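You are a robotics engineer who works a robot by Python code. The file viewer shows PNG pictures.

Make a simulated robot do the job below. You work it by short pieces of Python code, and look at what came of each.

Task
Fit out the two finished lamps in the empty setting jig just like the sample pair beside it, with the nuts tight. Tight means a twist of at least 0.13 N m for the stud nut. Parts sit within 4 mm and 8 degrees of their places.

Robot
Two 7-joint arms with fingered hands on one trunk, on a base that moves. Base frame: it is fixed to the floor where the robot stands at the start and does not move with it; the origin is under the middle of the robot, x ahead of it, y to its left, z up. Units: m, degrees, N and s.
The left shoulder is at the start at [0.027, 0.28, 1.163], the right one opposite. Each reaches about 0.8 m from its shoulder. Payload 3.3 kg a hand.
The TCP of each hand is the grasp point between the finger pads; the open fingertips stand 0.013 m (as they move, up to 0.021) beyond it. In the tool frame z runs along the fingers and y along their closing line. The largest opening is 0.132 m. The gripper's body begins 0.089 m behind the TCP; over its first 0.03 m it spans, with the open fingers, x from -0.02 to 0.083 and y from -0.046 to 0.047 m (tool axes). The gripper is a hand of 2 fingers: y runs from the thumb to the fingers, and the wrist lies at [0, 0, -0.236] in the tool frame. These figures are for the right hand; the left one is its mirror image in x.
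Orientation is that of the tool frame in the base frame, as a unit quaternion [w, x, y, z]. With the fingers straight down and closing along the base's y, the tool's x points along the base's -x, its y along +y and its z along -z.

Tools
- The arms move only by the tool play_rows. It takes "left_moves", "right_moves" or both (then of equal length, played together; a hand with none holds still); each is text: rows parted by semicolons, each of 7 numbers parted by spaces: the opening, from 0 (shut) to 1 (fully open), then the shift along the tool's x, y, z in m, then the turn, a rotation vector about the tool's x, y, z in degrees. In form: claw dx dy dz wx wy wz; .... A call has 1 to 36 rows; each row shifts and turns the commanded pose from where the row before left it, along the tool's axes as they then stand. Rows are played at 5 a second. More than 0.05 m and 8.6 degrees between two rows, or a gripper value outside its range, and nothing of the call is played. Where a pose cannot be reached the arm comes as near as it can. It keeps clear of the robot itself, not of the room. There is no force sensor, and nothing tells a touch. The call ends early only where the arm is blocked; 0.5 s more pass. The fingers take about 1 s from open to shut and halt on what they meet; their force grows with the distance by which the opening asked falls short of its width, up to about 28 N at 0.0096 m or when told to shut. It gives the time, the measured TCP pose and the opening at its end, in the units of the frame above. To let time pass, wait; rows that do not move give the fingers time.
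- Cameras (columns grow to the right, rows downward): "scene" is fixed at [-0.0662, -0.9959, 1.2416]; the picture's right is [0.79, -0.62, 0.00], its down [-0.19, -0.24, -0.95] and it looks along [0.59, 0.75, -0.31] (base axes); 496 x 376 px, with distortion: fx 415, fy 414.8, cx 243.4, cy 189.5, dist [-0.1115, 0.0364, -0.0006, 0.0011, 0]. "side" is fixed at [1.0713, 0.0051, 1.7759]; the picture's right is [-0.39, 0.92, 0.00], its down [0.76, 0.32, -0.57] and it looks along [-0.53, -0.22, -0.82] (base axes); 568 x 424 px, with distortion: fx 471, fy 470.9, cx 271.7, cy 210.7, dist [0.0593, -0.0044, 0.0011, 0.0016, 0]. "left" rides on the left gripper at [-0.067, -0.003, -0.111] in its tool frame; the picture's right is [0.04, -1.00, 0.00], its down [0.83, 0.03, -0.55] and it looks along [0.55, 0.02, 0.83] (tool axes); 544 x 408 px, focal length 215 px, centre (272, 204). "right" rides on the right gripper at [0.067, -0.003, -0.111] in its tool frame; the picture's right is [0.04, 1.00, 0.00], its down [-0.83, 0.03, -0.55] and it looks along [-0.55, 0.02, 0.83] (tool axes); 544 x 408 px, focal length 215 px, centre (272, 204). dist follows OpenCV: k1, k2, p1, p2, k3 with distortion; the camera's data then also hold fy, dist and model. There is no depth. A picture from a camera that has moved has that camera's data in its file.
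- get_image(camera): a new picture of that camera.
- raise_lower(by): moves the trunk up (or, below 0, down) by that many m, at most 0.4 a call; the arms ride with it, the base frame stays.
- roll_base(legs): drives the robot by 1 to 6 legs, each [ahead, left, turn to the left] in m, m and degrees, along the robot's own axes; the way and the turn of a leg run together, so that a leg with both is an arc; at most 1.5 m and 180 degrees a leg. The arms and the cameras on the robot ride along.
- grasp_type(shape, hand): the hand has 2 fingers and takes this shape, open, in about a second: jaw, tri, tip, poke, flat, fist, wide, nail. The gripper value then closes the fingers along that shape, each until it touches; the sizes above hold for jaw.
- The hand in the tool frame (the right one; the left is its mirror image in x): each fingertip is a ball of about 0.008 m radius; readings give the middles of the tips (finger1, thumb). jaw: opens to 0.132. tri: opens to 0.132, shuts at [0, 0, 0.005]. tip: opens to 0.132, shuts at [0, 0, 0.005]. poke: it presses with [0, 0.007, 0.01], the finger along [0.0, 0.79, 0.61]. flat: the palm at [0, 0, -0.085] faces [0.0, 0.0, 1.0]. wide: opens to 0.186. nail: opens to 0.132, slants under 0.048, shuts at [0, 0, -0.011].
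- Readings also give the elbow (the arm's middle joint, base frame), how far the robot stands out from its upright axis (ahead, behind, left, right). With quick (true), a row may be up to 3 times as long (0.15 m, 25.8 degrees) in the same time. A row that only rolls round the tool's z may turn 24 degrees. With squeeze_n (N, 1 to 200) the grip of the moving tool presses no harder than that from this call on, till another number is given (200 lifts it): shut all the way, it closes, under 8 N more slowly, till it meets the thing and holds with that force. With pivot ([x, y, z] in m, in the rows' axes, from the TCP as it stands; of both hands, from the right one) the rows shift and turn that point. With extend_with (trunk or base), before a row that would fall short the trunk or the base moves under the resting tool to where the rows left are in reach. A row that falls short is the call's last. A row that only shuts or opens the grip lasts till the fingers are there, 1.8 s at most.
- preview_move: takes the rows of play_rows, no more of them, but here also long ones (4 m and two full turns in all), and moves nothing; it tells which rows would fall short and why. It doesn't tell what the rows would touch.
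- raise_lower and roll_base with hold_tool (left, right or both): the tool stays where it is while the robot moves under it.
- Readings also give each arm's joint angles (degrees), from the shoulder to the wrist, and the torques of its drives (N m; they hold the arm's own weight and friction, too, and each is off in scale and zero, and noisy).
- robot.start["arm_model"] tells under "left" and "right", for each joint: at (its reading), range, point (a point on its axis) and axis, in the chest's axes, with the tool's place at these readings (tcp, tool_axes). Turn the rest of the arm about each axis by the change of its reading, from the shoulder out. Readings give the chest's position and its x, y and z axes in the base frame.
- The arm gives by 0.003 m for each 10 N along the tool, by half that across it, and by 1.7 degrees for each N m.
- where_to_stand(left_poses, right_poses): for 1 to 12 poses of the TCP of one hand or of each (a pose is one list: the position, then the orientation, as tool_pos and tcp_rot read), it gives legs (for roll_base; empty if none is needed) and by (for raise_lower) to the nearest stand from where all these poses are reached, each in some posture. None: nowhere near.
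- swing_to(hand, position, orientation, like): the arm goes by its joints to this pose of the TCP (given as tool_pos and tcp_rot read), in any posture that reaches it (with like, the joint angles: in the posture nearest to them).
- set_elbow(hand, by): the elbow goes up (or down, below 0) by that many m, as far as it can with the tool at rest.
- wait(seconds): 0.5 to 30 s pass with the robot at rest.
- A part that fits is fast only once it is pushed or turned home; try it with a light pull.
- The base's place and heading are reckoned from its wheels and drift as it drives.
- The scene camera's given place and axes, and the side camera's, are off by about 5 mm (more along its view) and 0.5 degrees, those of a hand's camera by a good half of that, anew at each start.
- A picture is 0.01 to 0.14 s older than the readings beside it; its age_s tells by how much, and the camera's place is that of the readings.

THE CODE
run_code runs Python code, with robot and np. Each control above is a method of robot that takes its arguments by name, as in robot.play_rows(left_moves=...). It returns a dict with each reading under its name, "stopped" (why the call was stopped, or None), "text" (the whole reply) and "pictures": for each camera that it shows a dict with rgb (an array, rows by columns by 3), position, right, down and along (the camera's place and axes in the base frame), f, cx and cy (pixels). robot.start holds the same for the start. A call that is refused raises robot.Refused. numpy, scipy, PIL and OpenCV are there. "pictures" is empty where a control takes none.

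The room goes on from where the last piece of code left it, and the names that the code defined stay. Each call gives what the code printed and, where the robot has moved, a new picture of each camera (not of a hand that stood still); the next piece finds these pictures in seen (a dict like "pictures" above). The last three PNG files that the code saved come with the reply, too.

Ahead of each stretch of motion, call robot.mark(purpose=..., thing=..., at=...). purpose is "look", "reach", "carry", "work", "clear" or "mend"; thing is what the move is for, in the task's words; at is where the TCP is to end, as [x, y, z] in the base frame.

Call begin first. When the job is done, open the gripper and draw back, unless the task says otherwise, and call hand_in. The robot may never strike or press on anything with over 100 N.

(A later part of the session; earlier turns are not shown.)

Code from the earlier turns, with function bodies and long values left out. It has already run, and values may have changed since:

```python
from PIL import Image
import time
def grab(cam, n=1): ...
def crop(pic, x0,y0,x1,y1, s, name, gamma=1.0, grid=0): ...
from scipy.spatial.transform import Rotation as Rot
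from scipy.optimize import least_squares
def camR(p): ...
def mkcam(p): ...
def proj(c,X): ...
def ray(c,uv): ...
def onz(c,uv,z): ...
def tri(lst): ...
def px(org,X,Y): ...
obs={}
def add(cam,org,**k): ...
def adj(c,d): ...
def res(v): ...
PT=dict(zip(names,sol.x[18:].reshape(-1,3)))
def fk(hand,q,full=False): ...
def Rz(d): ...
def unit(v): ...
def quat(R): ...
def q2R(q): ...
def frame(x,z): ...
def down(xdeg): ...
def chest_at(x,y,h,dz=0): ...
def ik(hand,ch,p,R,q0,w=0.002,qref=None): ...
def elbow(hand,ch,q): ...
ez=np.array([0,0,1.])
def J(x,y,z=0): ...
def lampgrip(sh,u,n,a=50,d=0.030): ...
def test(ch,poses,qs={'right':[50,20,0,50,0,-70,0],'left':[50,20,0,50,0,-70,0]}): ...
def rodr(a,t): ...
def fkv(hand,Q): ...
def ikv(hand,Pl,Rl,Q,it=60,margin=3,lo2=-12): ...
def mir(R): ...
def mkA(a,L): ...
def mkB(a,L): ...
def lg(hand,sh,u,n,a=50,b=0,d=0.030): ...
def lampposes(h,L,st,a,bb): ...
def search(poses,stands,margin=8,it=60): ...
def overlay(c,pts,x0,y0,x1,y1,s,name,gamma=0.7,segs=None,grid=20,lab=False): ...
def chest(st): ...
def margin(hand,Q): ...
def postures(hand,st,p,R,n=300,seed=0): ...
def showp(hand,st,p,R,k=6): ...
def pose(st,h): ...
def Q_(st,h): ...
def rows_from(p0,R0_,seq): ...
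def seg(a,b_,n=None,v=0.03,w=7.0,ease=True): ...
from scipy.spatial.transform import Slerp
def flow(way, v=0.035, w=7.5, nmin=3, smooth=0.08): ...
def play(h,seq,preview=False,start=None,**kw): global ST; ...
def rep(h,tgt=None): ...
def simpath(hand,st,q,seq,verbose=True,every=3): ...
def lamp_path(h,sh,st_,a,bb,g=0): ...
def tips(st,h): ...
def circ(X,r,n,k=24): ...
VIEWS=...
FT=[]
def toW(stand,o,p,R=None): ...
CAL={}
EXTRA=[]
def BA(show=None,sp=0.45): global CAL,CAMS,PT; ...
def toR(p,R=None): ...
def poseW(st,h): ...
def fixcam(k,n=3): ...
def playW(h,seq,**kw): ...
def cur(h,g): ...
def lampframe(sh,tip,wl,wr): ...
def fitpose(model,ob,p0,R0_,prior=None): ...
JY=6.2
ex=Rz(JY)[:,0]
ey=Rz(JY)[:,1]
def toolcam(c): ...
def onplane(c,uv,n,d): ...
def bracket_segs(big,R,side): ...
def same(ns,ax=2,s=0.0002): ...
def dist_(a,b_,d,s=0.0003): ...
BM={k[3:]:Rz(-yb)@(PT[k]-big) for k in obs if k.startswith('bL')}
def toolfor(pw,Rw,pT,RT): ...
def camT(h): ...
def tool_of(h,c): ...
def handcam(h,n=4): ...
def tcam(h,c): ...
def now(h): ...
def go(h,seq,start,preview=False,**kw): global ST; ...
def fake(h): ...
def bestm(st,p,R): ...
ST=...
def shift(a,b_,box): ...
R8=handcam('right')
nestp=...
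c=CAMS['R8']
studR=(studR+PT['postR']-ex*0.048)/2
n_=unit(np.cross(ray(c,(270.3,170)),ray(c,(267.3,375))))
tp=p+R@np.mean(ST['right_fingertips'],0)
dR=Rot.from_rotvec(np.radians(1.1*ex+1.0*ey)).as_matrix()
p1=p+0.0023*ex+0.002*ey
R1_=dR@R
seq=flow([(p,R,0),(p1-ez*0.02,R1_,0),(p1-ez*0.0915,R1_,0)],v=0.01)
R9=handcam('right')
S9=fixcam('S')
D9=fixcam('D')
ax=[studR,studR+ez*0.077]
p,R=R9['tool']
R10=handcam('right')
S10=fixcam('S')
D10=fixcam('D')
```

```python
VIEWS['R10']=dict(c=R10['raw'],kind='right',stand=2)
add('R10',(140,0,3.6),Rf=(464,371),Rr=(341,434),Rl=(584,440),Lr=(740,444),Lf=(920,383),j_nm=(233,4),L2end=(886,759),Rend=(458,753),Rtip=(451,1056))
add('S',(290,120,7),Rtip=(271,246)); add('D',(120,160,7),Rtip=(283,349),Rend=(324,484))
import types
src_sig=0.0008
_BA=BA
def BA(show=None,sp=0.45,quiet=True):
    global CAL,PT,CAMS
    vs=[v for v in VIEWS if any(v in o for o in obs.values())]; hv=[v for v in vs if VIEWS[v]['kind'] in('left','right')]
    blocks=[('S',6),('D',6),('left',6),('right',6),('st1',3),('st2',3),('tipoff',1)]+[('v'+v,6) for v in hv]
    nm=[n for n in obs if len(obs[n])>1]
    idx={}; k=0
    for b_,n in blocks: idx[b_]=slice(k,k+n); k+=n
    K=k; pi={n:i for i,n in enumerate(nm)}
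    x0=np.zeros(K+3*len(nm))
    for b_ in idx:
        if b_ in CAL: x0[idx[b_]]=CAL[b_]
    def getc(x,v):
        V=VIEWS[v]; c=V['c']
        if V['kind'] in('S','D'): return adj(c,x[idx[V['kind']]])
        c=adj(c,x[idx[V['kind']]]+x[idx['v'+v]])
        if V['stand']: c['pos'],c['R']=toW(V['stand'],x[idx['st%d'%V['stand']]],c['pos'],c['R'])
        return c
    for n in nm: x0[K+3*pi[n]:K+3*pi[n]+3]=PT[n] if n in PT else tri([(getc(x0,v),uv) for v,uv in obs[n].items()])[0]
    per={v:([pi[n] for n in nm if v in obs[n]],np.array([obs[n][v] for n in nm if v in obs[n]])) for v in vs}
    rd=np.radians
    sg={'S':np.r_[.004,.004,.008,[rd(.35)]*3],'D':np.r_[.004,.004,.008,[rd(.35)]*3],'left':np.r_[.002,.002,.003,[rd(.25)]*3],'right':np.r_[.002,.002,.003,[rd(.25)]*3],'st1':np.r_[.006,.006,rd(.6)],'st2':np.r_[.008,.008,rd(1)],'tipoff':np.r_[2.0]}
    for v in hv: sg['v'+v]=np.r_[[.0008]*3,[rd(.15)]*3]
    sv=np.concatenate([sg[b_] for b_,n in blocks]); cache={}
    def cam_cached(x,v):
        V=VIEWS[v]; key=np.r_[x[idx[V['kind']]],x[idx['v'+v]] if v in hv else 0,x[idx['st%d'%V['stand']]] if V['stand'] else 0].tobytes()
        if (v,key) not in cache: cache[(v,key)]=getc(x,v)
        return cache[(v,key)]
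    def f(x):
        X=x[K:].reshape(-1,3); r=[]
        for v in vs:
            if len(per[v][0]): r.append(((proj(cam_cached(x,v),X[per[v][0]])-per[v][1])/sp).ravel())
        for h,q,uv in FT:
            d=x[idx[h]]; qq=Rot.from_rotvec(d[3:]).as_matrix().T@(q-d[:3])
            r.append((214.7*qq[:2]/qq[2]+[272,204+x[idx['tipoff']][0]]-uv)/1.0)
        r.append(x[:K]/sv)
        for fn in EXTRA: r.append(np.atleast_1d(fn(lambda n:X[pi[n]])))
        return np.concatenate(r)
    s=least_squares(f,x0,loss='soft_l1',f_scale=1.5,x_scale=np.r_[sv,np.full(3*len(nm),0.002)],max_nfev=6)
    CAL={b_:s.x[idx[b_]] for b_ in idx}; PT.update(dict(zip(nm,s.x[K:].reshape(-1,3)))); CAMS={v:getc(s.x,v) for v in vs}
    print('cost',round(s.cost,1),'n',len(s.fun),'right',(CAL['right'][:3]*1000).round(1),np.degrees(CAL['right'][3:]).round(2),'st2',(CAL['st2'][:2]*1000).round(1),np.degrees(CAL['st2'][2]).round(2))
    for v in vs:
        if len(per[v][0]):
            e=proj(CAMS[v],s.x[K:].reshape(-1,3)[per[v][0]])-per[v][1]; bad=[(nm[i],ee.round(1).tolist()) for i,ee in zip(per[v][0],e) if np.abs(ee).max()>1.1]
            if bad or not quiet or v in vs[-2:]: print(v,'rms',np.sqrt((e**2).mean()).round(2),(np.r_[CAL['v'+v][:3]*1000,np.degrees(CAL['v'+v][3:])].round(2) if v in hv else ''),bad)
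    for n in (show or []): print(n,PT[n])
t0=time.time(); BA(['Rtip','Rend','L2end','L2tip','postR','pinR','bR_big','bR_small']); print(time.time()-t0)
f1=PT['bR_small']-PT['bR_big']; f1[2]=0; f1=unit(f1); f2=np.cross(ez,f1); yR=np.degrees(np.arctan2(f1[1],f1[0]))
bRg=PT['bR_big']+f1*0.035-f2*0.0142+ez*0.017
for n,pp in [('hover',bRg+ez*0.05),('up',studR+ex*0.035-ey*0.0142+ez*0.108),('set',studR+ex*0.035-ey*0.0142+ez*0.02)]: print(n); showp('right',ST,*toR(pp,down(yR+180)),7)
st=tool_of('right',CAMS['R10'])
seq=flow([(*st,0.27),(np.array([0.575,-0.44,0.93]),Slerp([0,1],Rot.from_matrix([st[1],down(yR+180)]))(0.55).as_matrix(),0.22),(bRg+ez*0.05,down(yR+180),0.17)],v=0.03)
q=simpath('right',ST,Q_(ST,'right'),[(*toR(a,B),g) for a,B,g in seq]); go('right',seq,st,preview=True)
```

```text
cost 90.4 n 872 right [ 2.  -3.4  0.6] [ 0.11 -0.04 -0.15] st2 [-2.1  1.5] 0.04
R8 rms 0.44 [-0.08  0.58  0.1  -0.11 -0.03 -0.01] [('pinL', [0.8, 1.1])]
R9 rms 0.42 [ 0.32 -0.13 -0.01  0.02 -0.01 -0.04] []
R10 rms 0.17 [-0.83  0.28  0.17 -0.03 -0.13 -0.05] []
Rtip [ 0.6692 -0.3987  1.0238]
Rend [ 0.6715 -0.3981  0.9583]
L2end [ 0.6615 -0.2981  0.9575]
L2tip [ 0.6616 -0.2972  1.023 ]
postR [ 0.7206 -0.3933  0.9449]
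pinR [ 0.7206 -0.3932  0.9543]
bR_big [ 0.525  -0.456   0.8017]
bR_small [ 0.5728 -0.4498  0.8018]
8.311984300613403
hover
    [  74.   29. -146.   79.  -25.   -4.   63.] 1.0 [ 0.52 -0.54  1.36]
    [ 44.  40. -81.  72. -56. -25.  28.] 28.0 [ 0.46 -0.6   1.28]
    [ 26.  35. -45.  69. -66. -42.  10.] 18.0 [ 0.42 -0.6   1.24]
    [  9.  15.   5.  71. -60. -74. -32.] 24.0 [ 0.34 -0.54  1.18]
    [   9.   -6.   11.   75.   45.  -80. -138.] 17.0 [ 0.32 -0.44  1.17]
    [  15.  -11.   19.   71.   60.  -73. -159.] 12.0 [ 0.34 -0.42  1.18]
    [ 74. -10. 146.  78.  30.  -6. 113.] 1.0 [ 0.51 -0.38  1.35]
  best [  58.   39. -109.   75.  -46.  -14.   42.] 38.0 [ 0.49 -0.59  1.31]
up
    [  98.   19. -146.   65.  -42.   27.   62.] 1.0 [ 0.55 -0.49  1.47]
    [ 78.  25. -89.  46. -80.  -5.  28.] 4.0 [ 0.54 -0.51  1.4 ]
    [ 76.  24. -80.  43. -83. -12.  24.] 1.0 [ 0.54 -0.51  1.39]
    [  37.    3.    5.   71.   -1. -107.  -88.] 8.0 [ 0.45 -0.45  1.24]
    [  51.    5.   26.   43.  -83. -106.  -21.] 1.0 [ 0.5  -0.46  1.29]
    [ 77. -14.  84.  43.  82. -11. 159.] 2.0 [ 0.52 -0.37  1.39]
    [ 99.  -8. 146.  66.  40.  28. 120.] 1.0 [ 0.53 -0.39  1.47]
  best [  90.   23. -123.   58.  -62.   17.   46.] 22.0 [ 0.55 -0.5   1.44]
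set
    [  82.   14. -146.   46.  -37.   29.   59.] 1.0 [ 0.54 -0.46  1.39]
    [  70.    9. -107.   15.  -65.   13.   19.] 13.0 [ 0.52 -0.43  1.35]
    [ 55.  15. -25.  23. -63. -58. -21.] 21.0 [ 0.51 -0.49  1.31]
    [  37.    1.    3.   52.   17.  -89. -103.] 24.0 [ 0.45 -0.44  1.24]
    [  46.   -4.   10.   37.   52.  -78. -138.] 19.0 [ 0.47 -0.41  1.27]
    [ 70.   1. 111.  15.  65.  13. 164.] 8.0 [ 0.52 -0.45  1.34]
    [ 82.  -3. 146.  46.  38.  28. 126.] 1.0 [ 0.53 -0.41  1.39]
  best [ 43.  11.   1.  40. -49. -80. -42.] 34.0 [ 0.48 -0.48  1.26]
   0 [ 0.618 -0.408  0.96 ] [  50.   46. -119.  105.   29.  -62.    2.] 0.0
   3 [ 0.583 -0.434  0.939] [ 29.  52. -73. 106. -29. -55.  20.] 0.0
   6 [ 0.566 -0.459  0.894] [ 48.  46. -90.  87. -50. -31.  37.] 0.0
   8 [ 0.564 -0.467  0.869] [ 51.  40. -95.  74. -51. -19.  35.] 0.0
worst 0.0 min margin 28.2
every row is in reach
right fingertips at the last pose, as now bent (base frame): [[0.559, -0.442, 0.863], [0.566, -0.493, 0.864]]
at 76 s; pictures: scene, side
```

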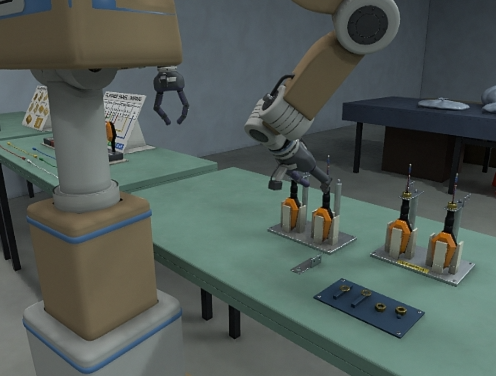

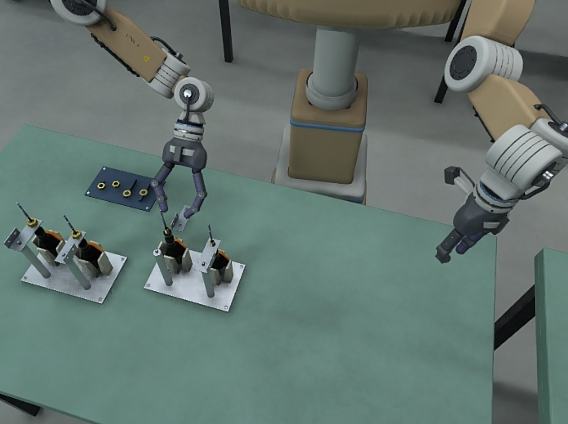

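```python
robot.mark(purpose='reach',thing='right bracket',at=[float(v) for v in toR(bRg)])
go('right',seq,st)
R11=handcam('right'); print(ST['right_fingertips'])
overlay(R11,[bRg],215,50,355,210,7,'a.png',0.7,bracket_segs(PT['bR_big'],Rz(yR),-1),grid=10)
```

```text
t 78.2 stopped None pos [ 0.5601 -0.4663  0.8668] w 0.0215 q [ 51.  41. -96.  76. -50. -19.  36.] tq [10.65, 2.89, 3.37, 1.51, -0.05, -0.06, 0.05] err mm [-1.5 -0.8 -2. ] deg [0.3  0.17 0.  ]
[[-0.0004, 0.019, 0.0048], [-0.0001, -0.0204, 0.0047]]
at 78 s; pictures: scene, right, side, a.png
```

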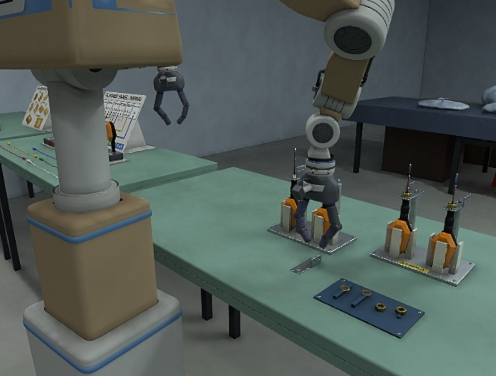

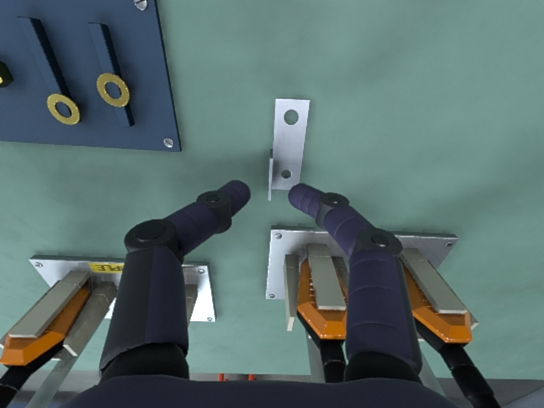

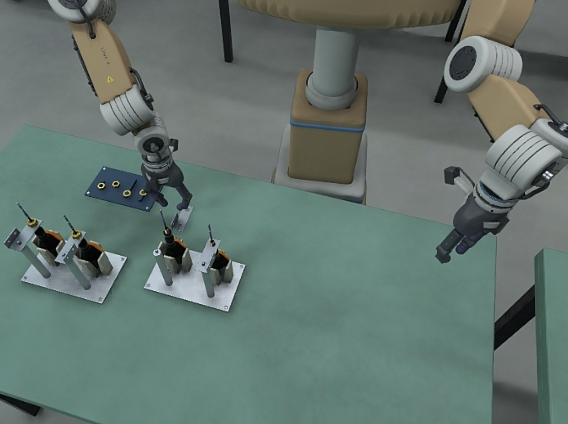

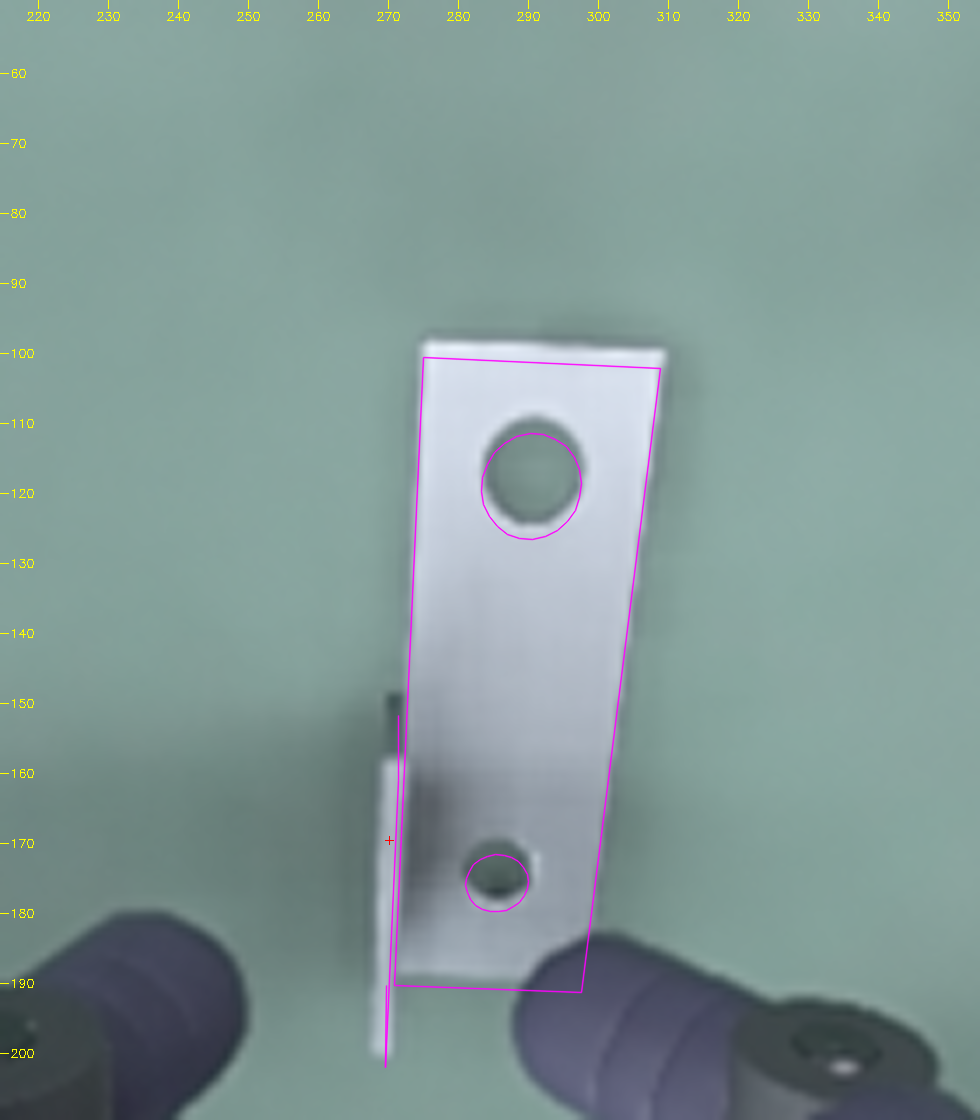

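```python
overlay(R11,{k:PT[k] for k in ('t_np','t_fp','W1','W2','N1')},0,0,190,160,6.5,'a.png',0.7,grid=10)
overlay(R11,{k:PT[k] for k in ('j_nm','j_np','j_fm','Rf','Rr','Lf','s_np')},190,215,480,345,4.4,'b.png',0.7,grid=10)
```

```text
at 78 s; pictures: a.png, b.png
```

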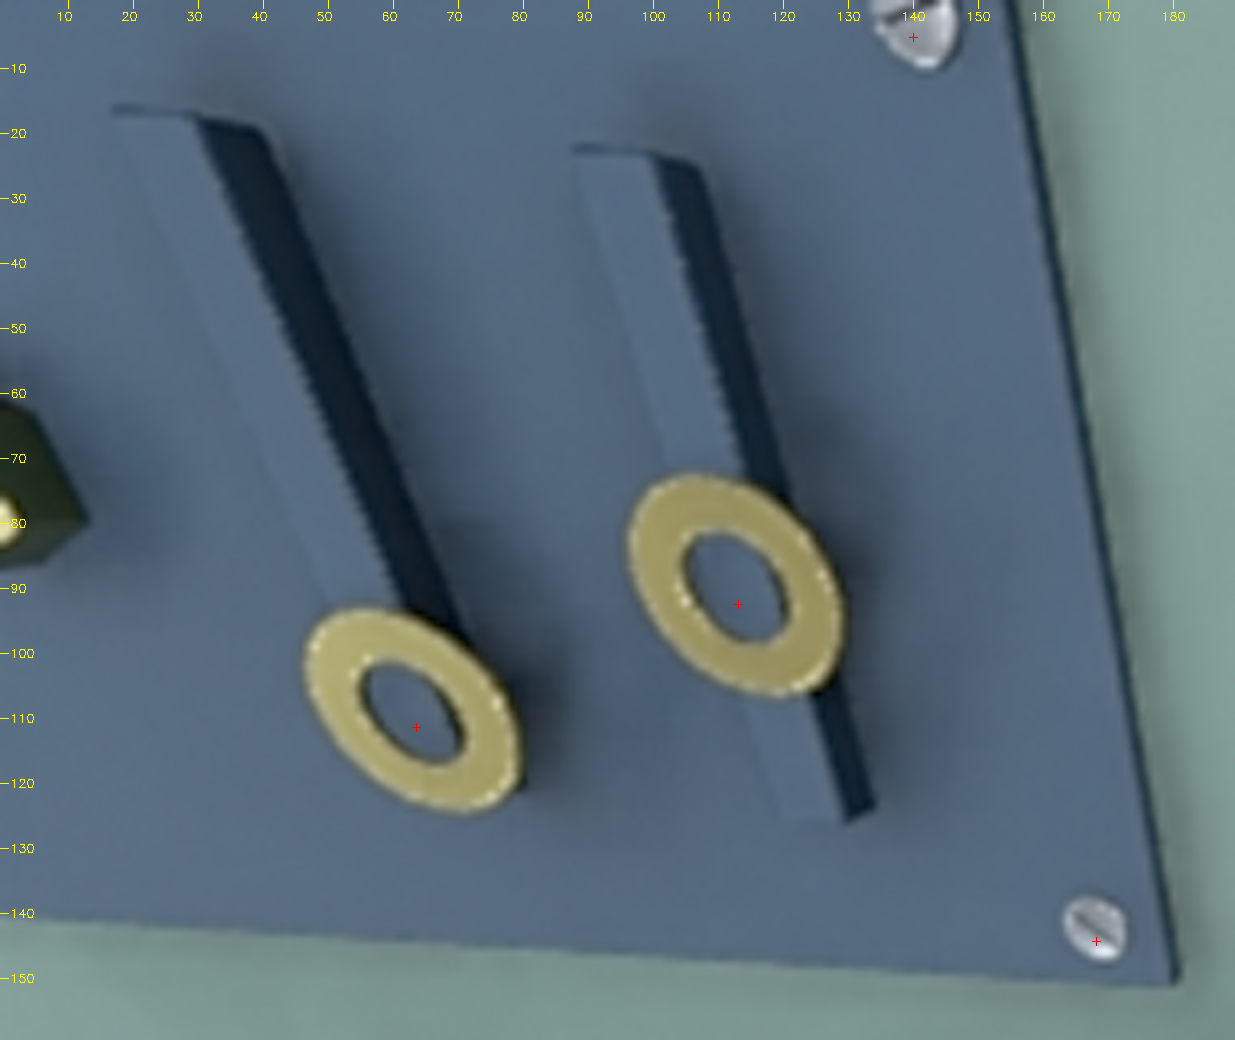

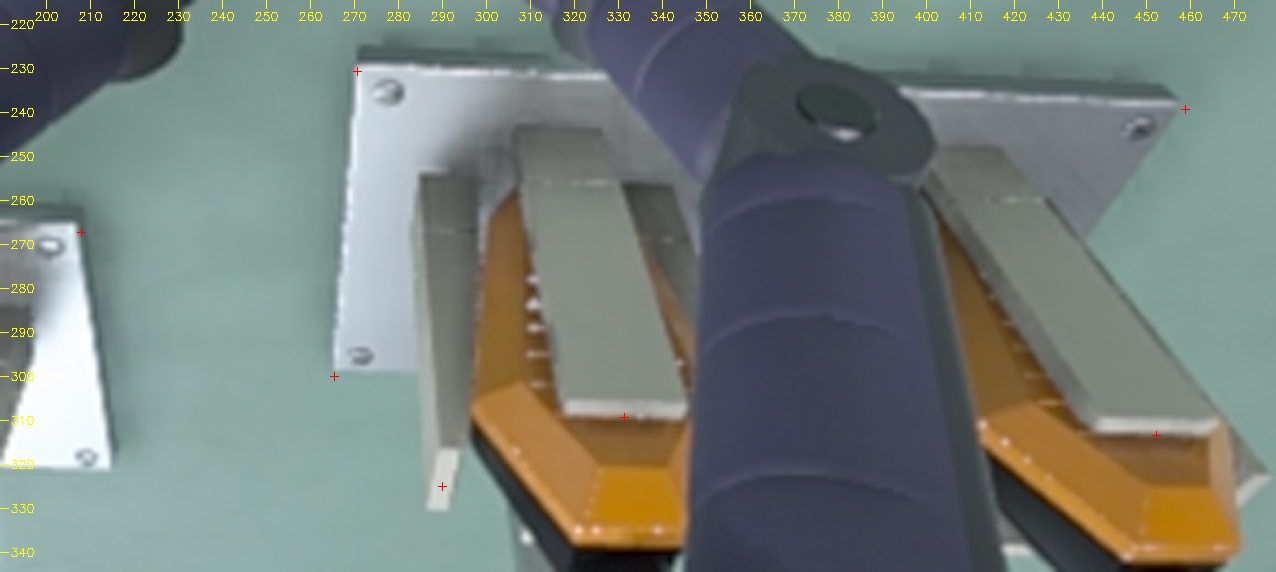

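```python
VIEWS['R11']=dict(c=R11['raw'],kind='right',stand=2)
add('R11',(215,50,7),bR_big=(534,470),bR_small=(498,870))
add('R11',(0,0,6.5),W1=(735,586),W2=(412,711),t_fp=(1095,928))
add('R11',(190,215,4.4),j_nm=(356,65),j_np=(1182,101),j_fm=(334,370),Rf=(626,409),Rr=(443,480),Lf=(1152,426),s_np=(79,224))
BA(['bR_big','bR_small','W1','W2'])
f1=PT['bR_small']-PT['bR_big']; f1[2]=0; f1=unit(f1); f2=np.cross(ez,f1); yR=np.degrees(np.arctan2(f1[1],f1[0]))
bRg=PT['bR_big']+f1*0.0345-f2*0.0142+ez*0.017; Rg=down(yR+180)
st=tool_of('right',CAMS['R11']); print(st[0],bRg)
go('right',flow([(*st,0.17),(bRg+ez*0.025,Rg,0.165),(bRg,Rg,0.16)],v=0.015),st)
R12=handcam('right')
overlay(R12,[bRg],200,80,350,260,6,'a.png',0.7,bracket_segs(PT['bR_big'],Rz(yR),-1),grid=10)
```

```text
cost 93.0 n 902 right [ 2.  -3.3  0.4] [ 0.11 -0.03 -0.14] st2 [-1.9  1.1] 0.1
R10 rms 0.18 [-0.73  0.22  0.1  -0.02 -0.18 -0.07] []
R11 rms 0.14 [-0.34  0.65  0.06 -0.13  0.09  0.01] []
bR_big [ 0.5249 -0.456   0.8018]
bR_small [ 0.5726 -0.4498  0.8018]
W1 [ 0.5268 -0.5795  0.8121]
W2 [ 0.5455 -0.6166  0.8121]
[ 0.5613 -0.4664  0.8672] [ 0.5609 -0.4657  0.8188]
t 79.9 stopped None pos [ 0.5615 -0.4649  0.8202] w 0.0196 q [ 46.  33. -98.  60. -44. -16.  30.] tq [10.18, 3.65, 2.73, 0.92, 0.05, -0.02, 0.06] err mm [0.6 0.7 1.4] deg [-0.47  0.16  0.13]
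at 80 s; pictures: scene, right, side, a.png
```

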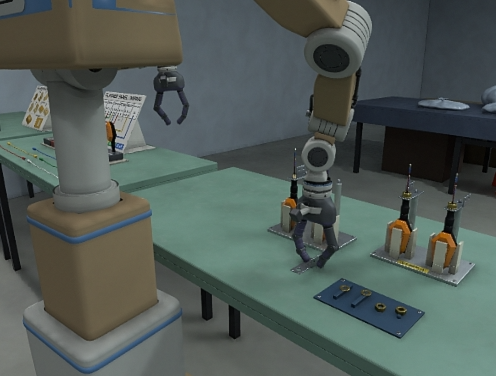

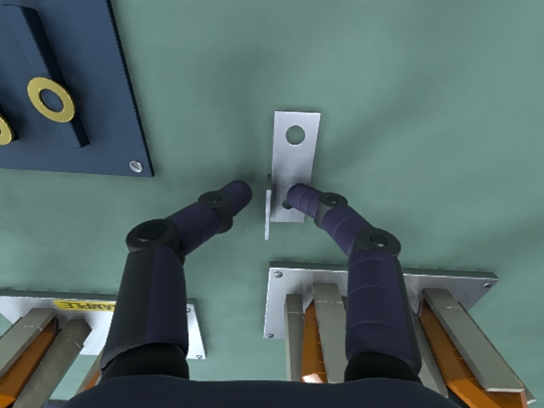

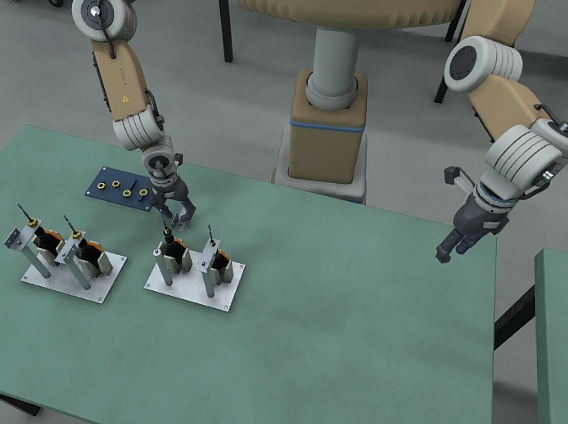

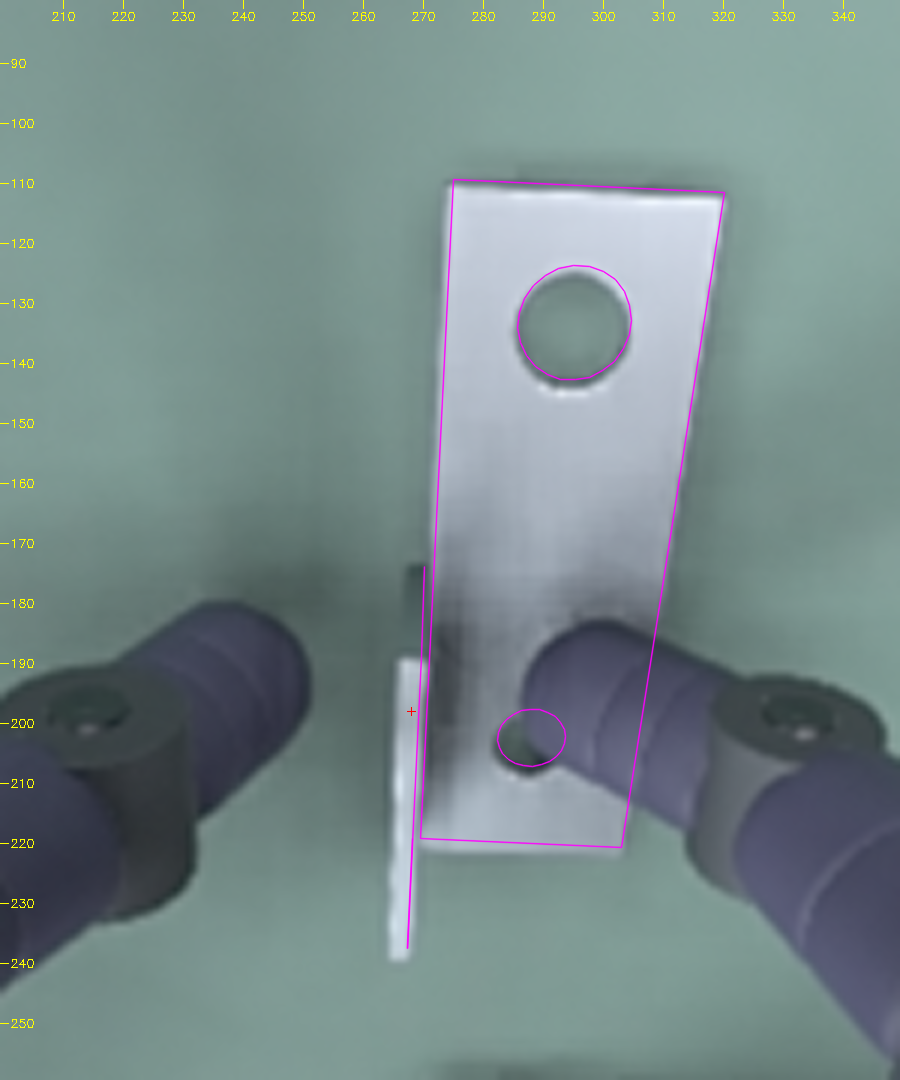

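```python
VIEWS['R12']=dict(c=R12['raw'],kind='right',stand=2)
add('R12',(200,80,6),bR_big=(572,331))
p,R=R12['tool']; go('right',[(p,R,0)],(p,R)); print(ST['right_fingertips'])
R13=handcam('right')
overlay(R13,[],235,95,335,250,7,'a.png',0.7,None,grid=10)
overlay(R12,{k:PT[k] for k in ('t_fp','W1','W2')},0,40,170,190,6.5,'b.png',0.7,grid=10)
```

```text
t 81.2 stopped None pos [ 0.5619 -0.4652  0.8204] w 0.0003 q [ 46.  34. -98.  60. -44. -16.  30.] tq [10.02, 2.59, 2.67, 0.67, 0.11, 0.0, 0.04] err mm [ 0.4 -0.3  0.1] deg [-0.03 -0.04 -0.04]
[[-0.0001, 0.0078, 0.0045], [0.0001, -0.0055, 0.0039]]
at 81 s; pictures: scene, right, side, a.png, b.png
```

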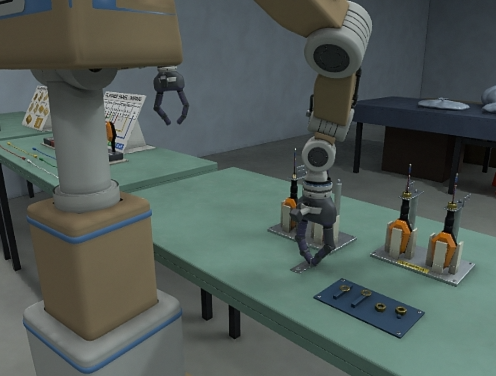

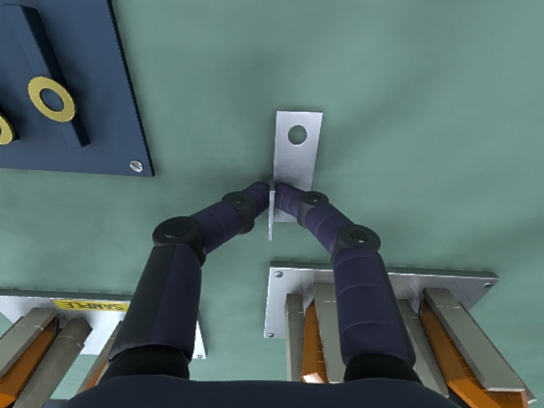

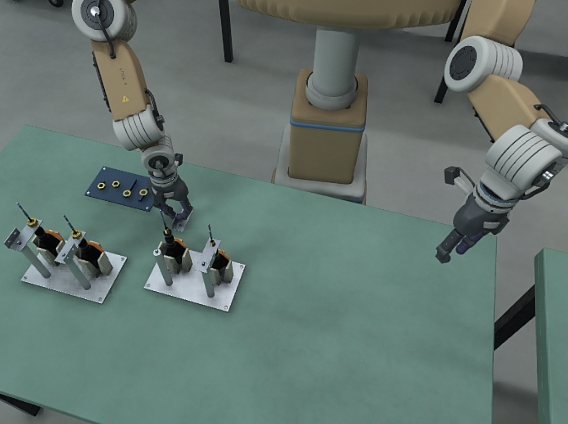

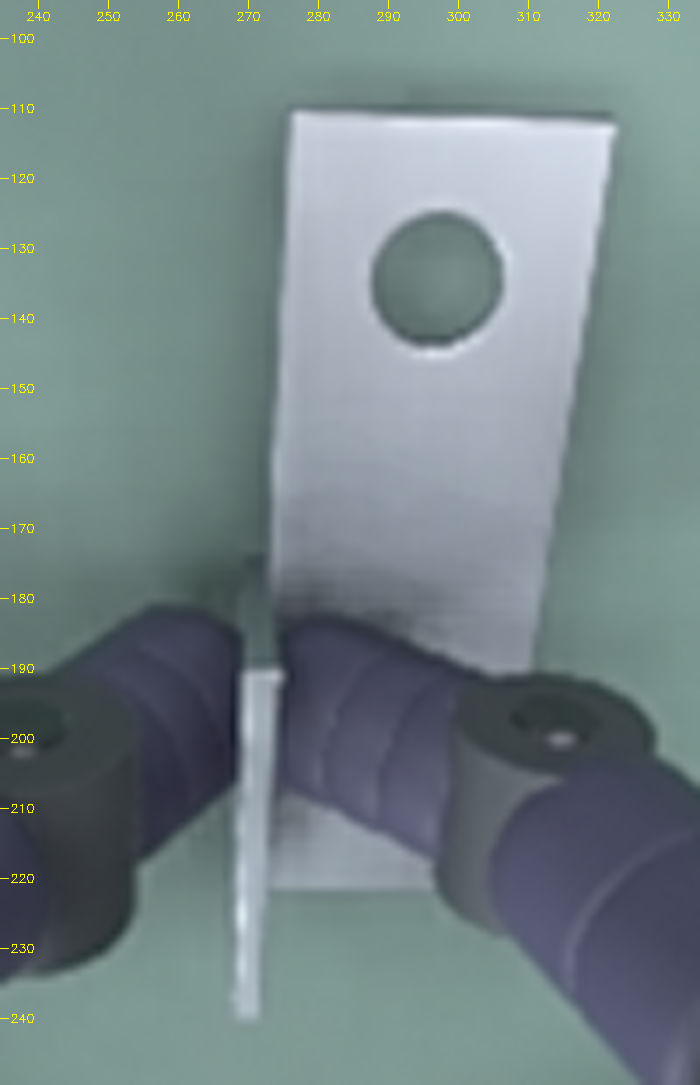

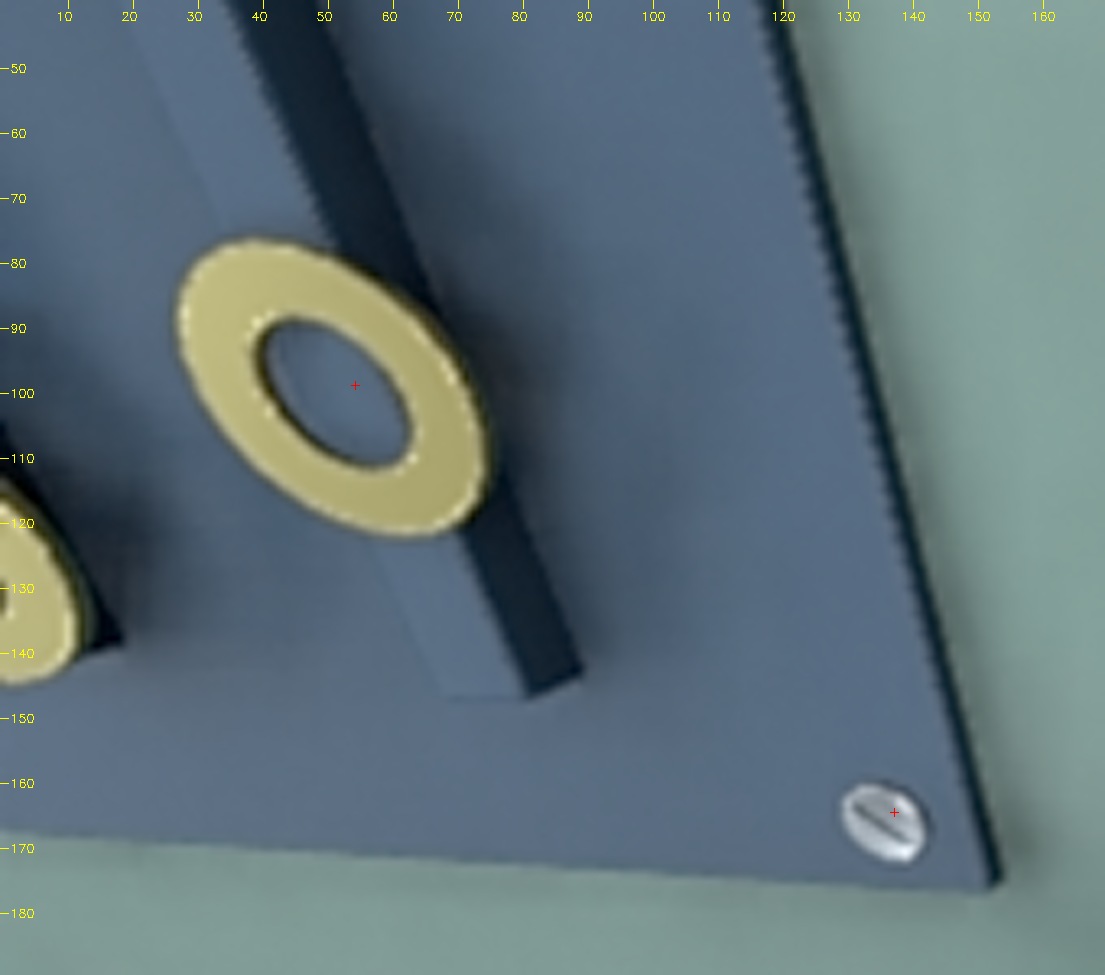

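```python
add('R12',(0,40,6.5),W1=(334,388),t_fp=(885,822))
BMR={k:v*np.array([1,-1,1]) for k,v in BM.items()}
tc=tcam('right',R13); o=(235,95,7)
ob=[(tc,k,px(o,*uv)) for k,uv in dict(c1=(618,121),c2=(291,110),big=(437,279),f1=(262,669),f2=(246,1020),fb=(258,555)).items()]
RflipR=np.diag([-1.,1,-1])
pbT,RbT=fitpose(BMR,ob,np.array([0.035,0.0142,0.017]),RflipR); print(pbT,np.degrees(Rot.from_matrix(RbT@RflipR.T).as_rotvec()))
d_=PT['pinR']-PT['Rend']; yRR=np.degrees(np.arctan2(d_[1],d_[0])); print(yRR,np.linalg.norm(d_[:2]))
ph,Rh=toolfor(PT['Rtip']+ez*0.014,Rz(yRR),pbT,RbT)
sR=PT['Rend'].copy(); sR[2]=PT['postR'][2]+0.003
ps,Rs=toolfor(sR,Rz(yRR),pbT,RbT)
p,R=R13['tool']; sl=Slerp([0,1],Rot.from_matrix([R,Rh]))
way=[(p,R,0),(p+ez*0.06,R,0),(np.array([0.60,-0.465,1.0]),sl(0.5).as_matrix(),0),(np.array([0.66,-0.445,1.055]),Rh,0),(ph,Rh,0)]
seq=flow(way,v=0.03)
q=simpath('right',ST,Q_(ST,'right'),[(*toR(a,B),g) for a,B,g in seq+seg(way[-1],(ps,Rs,0),5)]); go('right',seq+seg(way[-1],(ps,Rs,0),5),(p,R),preview=True)
print(np.array([a for a,B,g in seq]).round(3))
```

```text
fit res [-0.1 -0.1  0.4  0.1  0.2 -0.2 -0.4  0.   0.4 -0.1 -0.5  0.2]
[0.0351 0.0148 0.0171] [ 2.505  -0.4744 -0.1419]
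5.784168151243117 0.049405684499898926
   0 [ 0.563 -0.467  0.831] [ 44.  35. -90.  61. -48. -19.  26.] 0.0
   3 [ 0.567 -0.467  0.911] [  59.   44. -101.   84.  -55.  -18.   44.] 0.0
   6 [ 0.598 -0.467  0.994] [  79.   47. -112.   92.  -60.   -8.   53.] 0.0
   9 [ 0.658 -0.448  1.055] [  91.   40. -116.   82.  -63.    6.   51.] 0.0
   12 [ 0.707 -0.413  1.054] [  89.   27. -119.   59.  -63.   16.   45.] 0.0
   15 [ 0.709 -0.412  0.997] [  80.   22. -117.   46.  -59.   16.   39.] 0.0
   17 [ 0.71  -0.412  0.964] [  75.   16. -121.   35.  -55.   21.   37.] 0.0
worst 0.0 min margin 21.0
every row is in reach
right fingertips at the last pose, as now bent (base frame): [[0.707, -0.405, 0.959], [0.708, -0.417, 0.96]]
[[ 0.562 -0.465  0.831]
 [ 0.562 -0.465  0.853]
 [ 0.562 -0.465  0.882]
 [ 0.565 -0.465  0.911]
 [ 0.573 -0.465  0.94 ]
 [ 0.584 -0.465  0.968]
 [ 0.597 -0.465  0.994]
 [ 0.612 -0.463  1.018]
 [ 0.633 -0.456  1.042]
 [ 0.657 -0.446  1.055]
 [ 0.68  -0.433  1.055]
 [ 0.697 -0.418  1.054]
 [ 0.706 -0.411  1.054]]
at 81 s; pictures: scene, side
```

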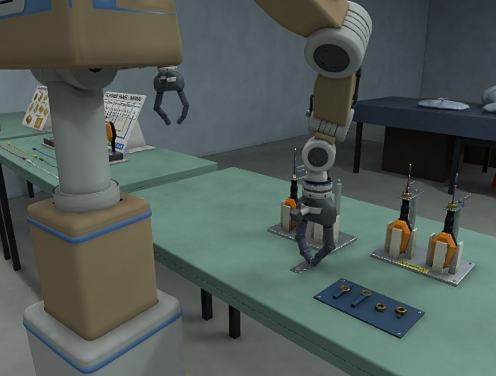

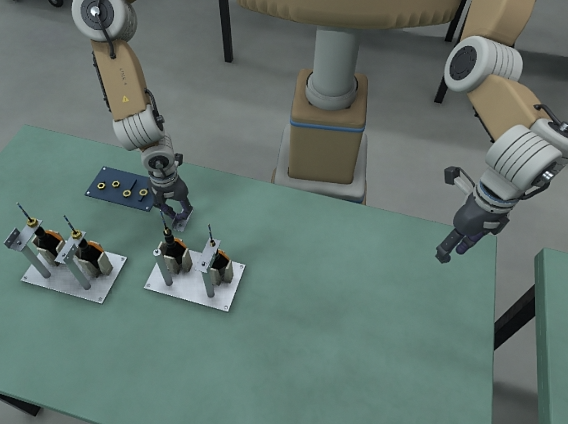

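```python
robot.mark(purpose='carry',thing='right bracket',at=[float(v) for v in toR(ps)])
go('right',seq,(p,R))
R14=handcam('right'); p,R=R14['tool']; bs=bracket_segs(p+R@pbT,R@RbT,-1)
pts={k:PT[k] for k in ('Rtip','Rend','L2tip','L2end','pinL','Lf','Ll','Lr','Rl','Rf','Rr','Rb','postR','pinR','j_nm','j_np','j_fm','j_fp')}
overlay(R14,pts,215,45,415,245,6,'a.png',0.7,bs,grid=10)
```

```text
t 85.0 stopped None pos [ 0.7037 -0.4115  1.0532] w 0.0003 q [  84.   29. -103.   59.  -72.    6.   40.] tq [14.99, 0.99, 3.9, -0.16, 0.18, 0.03, -0.01] err mm [-2.  -0.7 -0.8] deg [ 0.01 -0.15 -0.03]
at 85 s; pictures: scene, right, side, a.png
```

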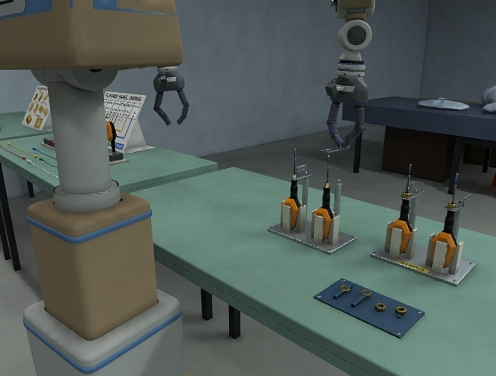

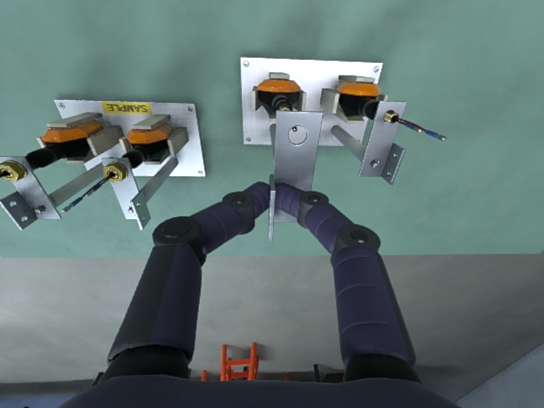

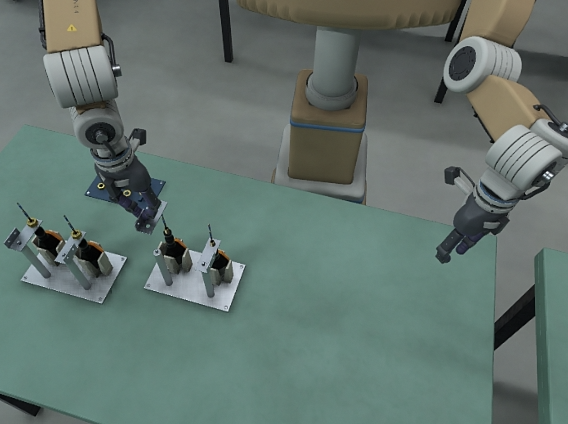

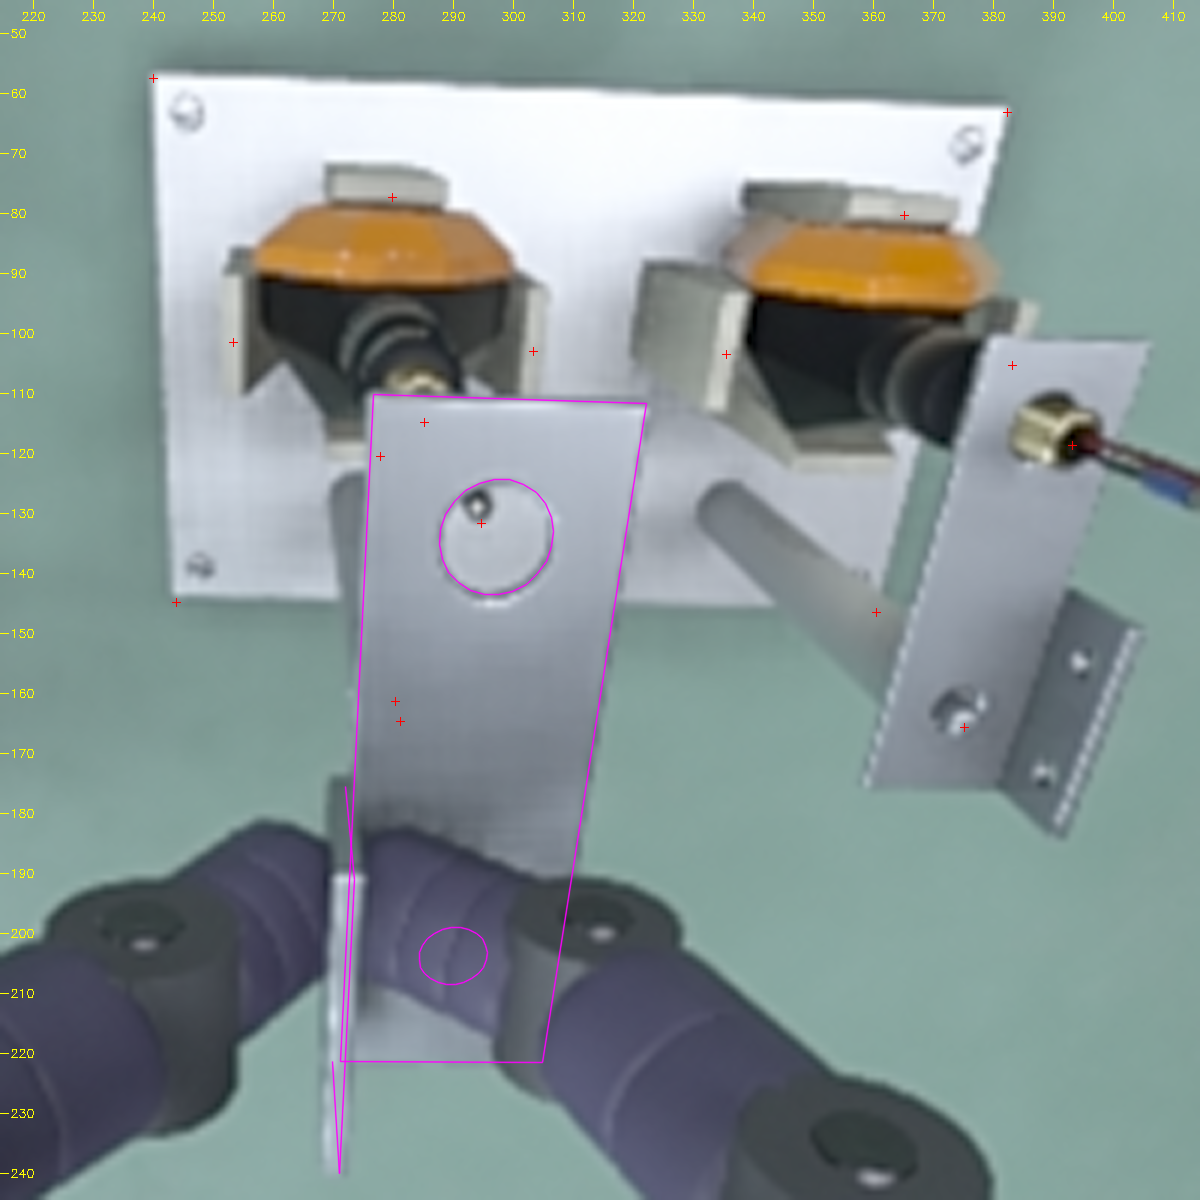

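```python
VIEWS['R14']=dict(c=R14['raw'],kind='right',stand=2)
add('R14',(215,45,6),j_nm=(151,71),j_np=(1010,106),j_fm=(171,596),Rf=(393,189),Rr=(233,334),Rl=(534,343),Lf=(903,207),Lr=(725,350),pinL=(964,720),L2end=(1070,440),Rtip=(479,509))
BA(['Rtip','Rend','pinR','postR','L2end','L2tip'])
p,R=tool_of('right',CAMS['R14']); hb=p+R@pbT
print('hole-tip',(hb-PT['Rtip'])*1000,'hole-end',(hb-PT['Rend'])*1000,'small-pin',(hb+R@RbT@BMR['small']-PT['pinR'])*1000,np.degrees(Rot.from_matrix(R@RbT).as_rotvec()))
```

```text
cost 101.3 n 942 right [ 2.  -3.4  0.6] [ 0.09 -0.02 -0.14] st2 [-1.9  1. ] 0.12
R8 rms 0.44 [-0.29  0.54  0.03 -0.07 -0.02  0.02] [('pinL', [0.8, 1.1])]
R12 rms 0.15 [ 0.16 -0.76  0.71  0.03  0.06  0.01] []
R14 rms 0.38 [ 0.08  0.41  0.08 -0.13  0.03 -0.04] [('Rtip', [0.0, 1.5])]
Rtip [ 0.6694 -0.3987  1.0239]
Rend [ 0.6715 -0.3982  0.9584]
pinR [ 0.7206 -0.3932  0.9544]
postR [ 0.7206 -0.3933  0.945 ]
L2end [ 0.6617 -0.2981  0.9575]
L2tip [ 0.6617 -0.2973  1.0231]
hole-tip [-1.5927 -0.47   13.3601] hole-end [-3.6334 -1.0085 78.8589] small-pin [-4.8645 -1.107  83.0278] [ 0.0233 -0.2845  5.8103]
at 85 s; pictures: none, as the robot has not moved
```

```python
Rw=Rz(5.8)
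w1=toolfor(PT['Rtip']+ez*0.004-ex*0.0004,Rw,pbT,RbT); w2=toolfor(PT['Rend']+ez*0.0065+ex*0.0006,Rw,pbT,RbT)
go('right',flow([(p,R,0),(*w1,0),(*w2,0)],v=0.009),(p,R))
R15=handcam('right'); p,R=R15['tool']; bs=bracket_segs(p+R@pbT,R@RbT,-1)
overlay(R15,pts,215,40,445,240,5.5,'a.png',0.7,bs+[circ(PT['Rend'],0.004,ez)],grid=10)
```

```text
t 88.1 stopped None pos [ 0.7078 -0.4107  0.9814] w 0.0003 q [  75.   22. -107.   41.  -63.    9.   32.] tq [15.25, 0.82, 2.73, -0.55, -0.02, 0.06, 0.04] err mm [-0.9 -0.6  0.5] deg [ 0.03 -0.02 -0.03]
at 88 s; pictures: scene, right, side, a.png
```

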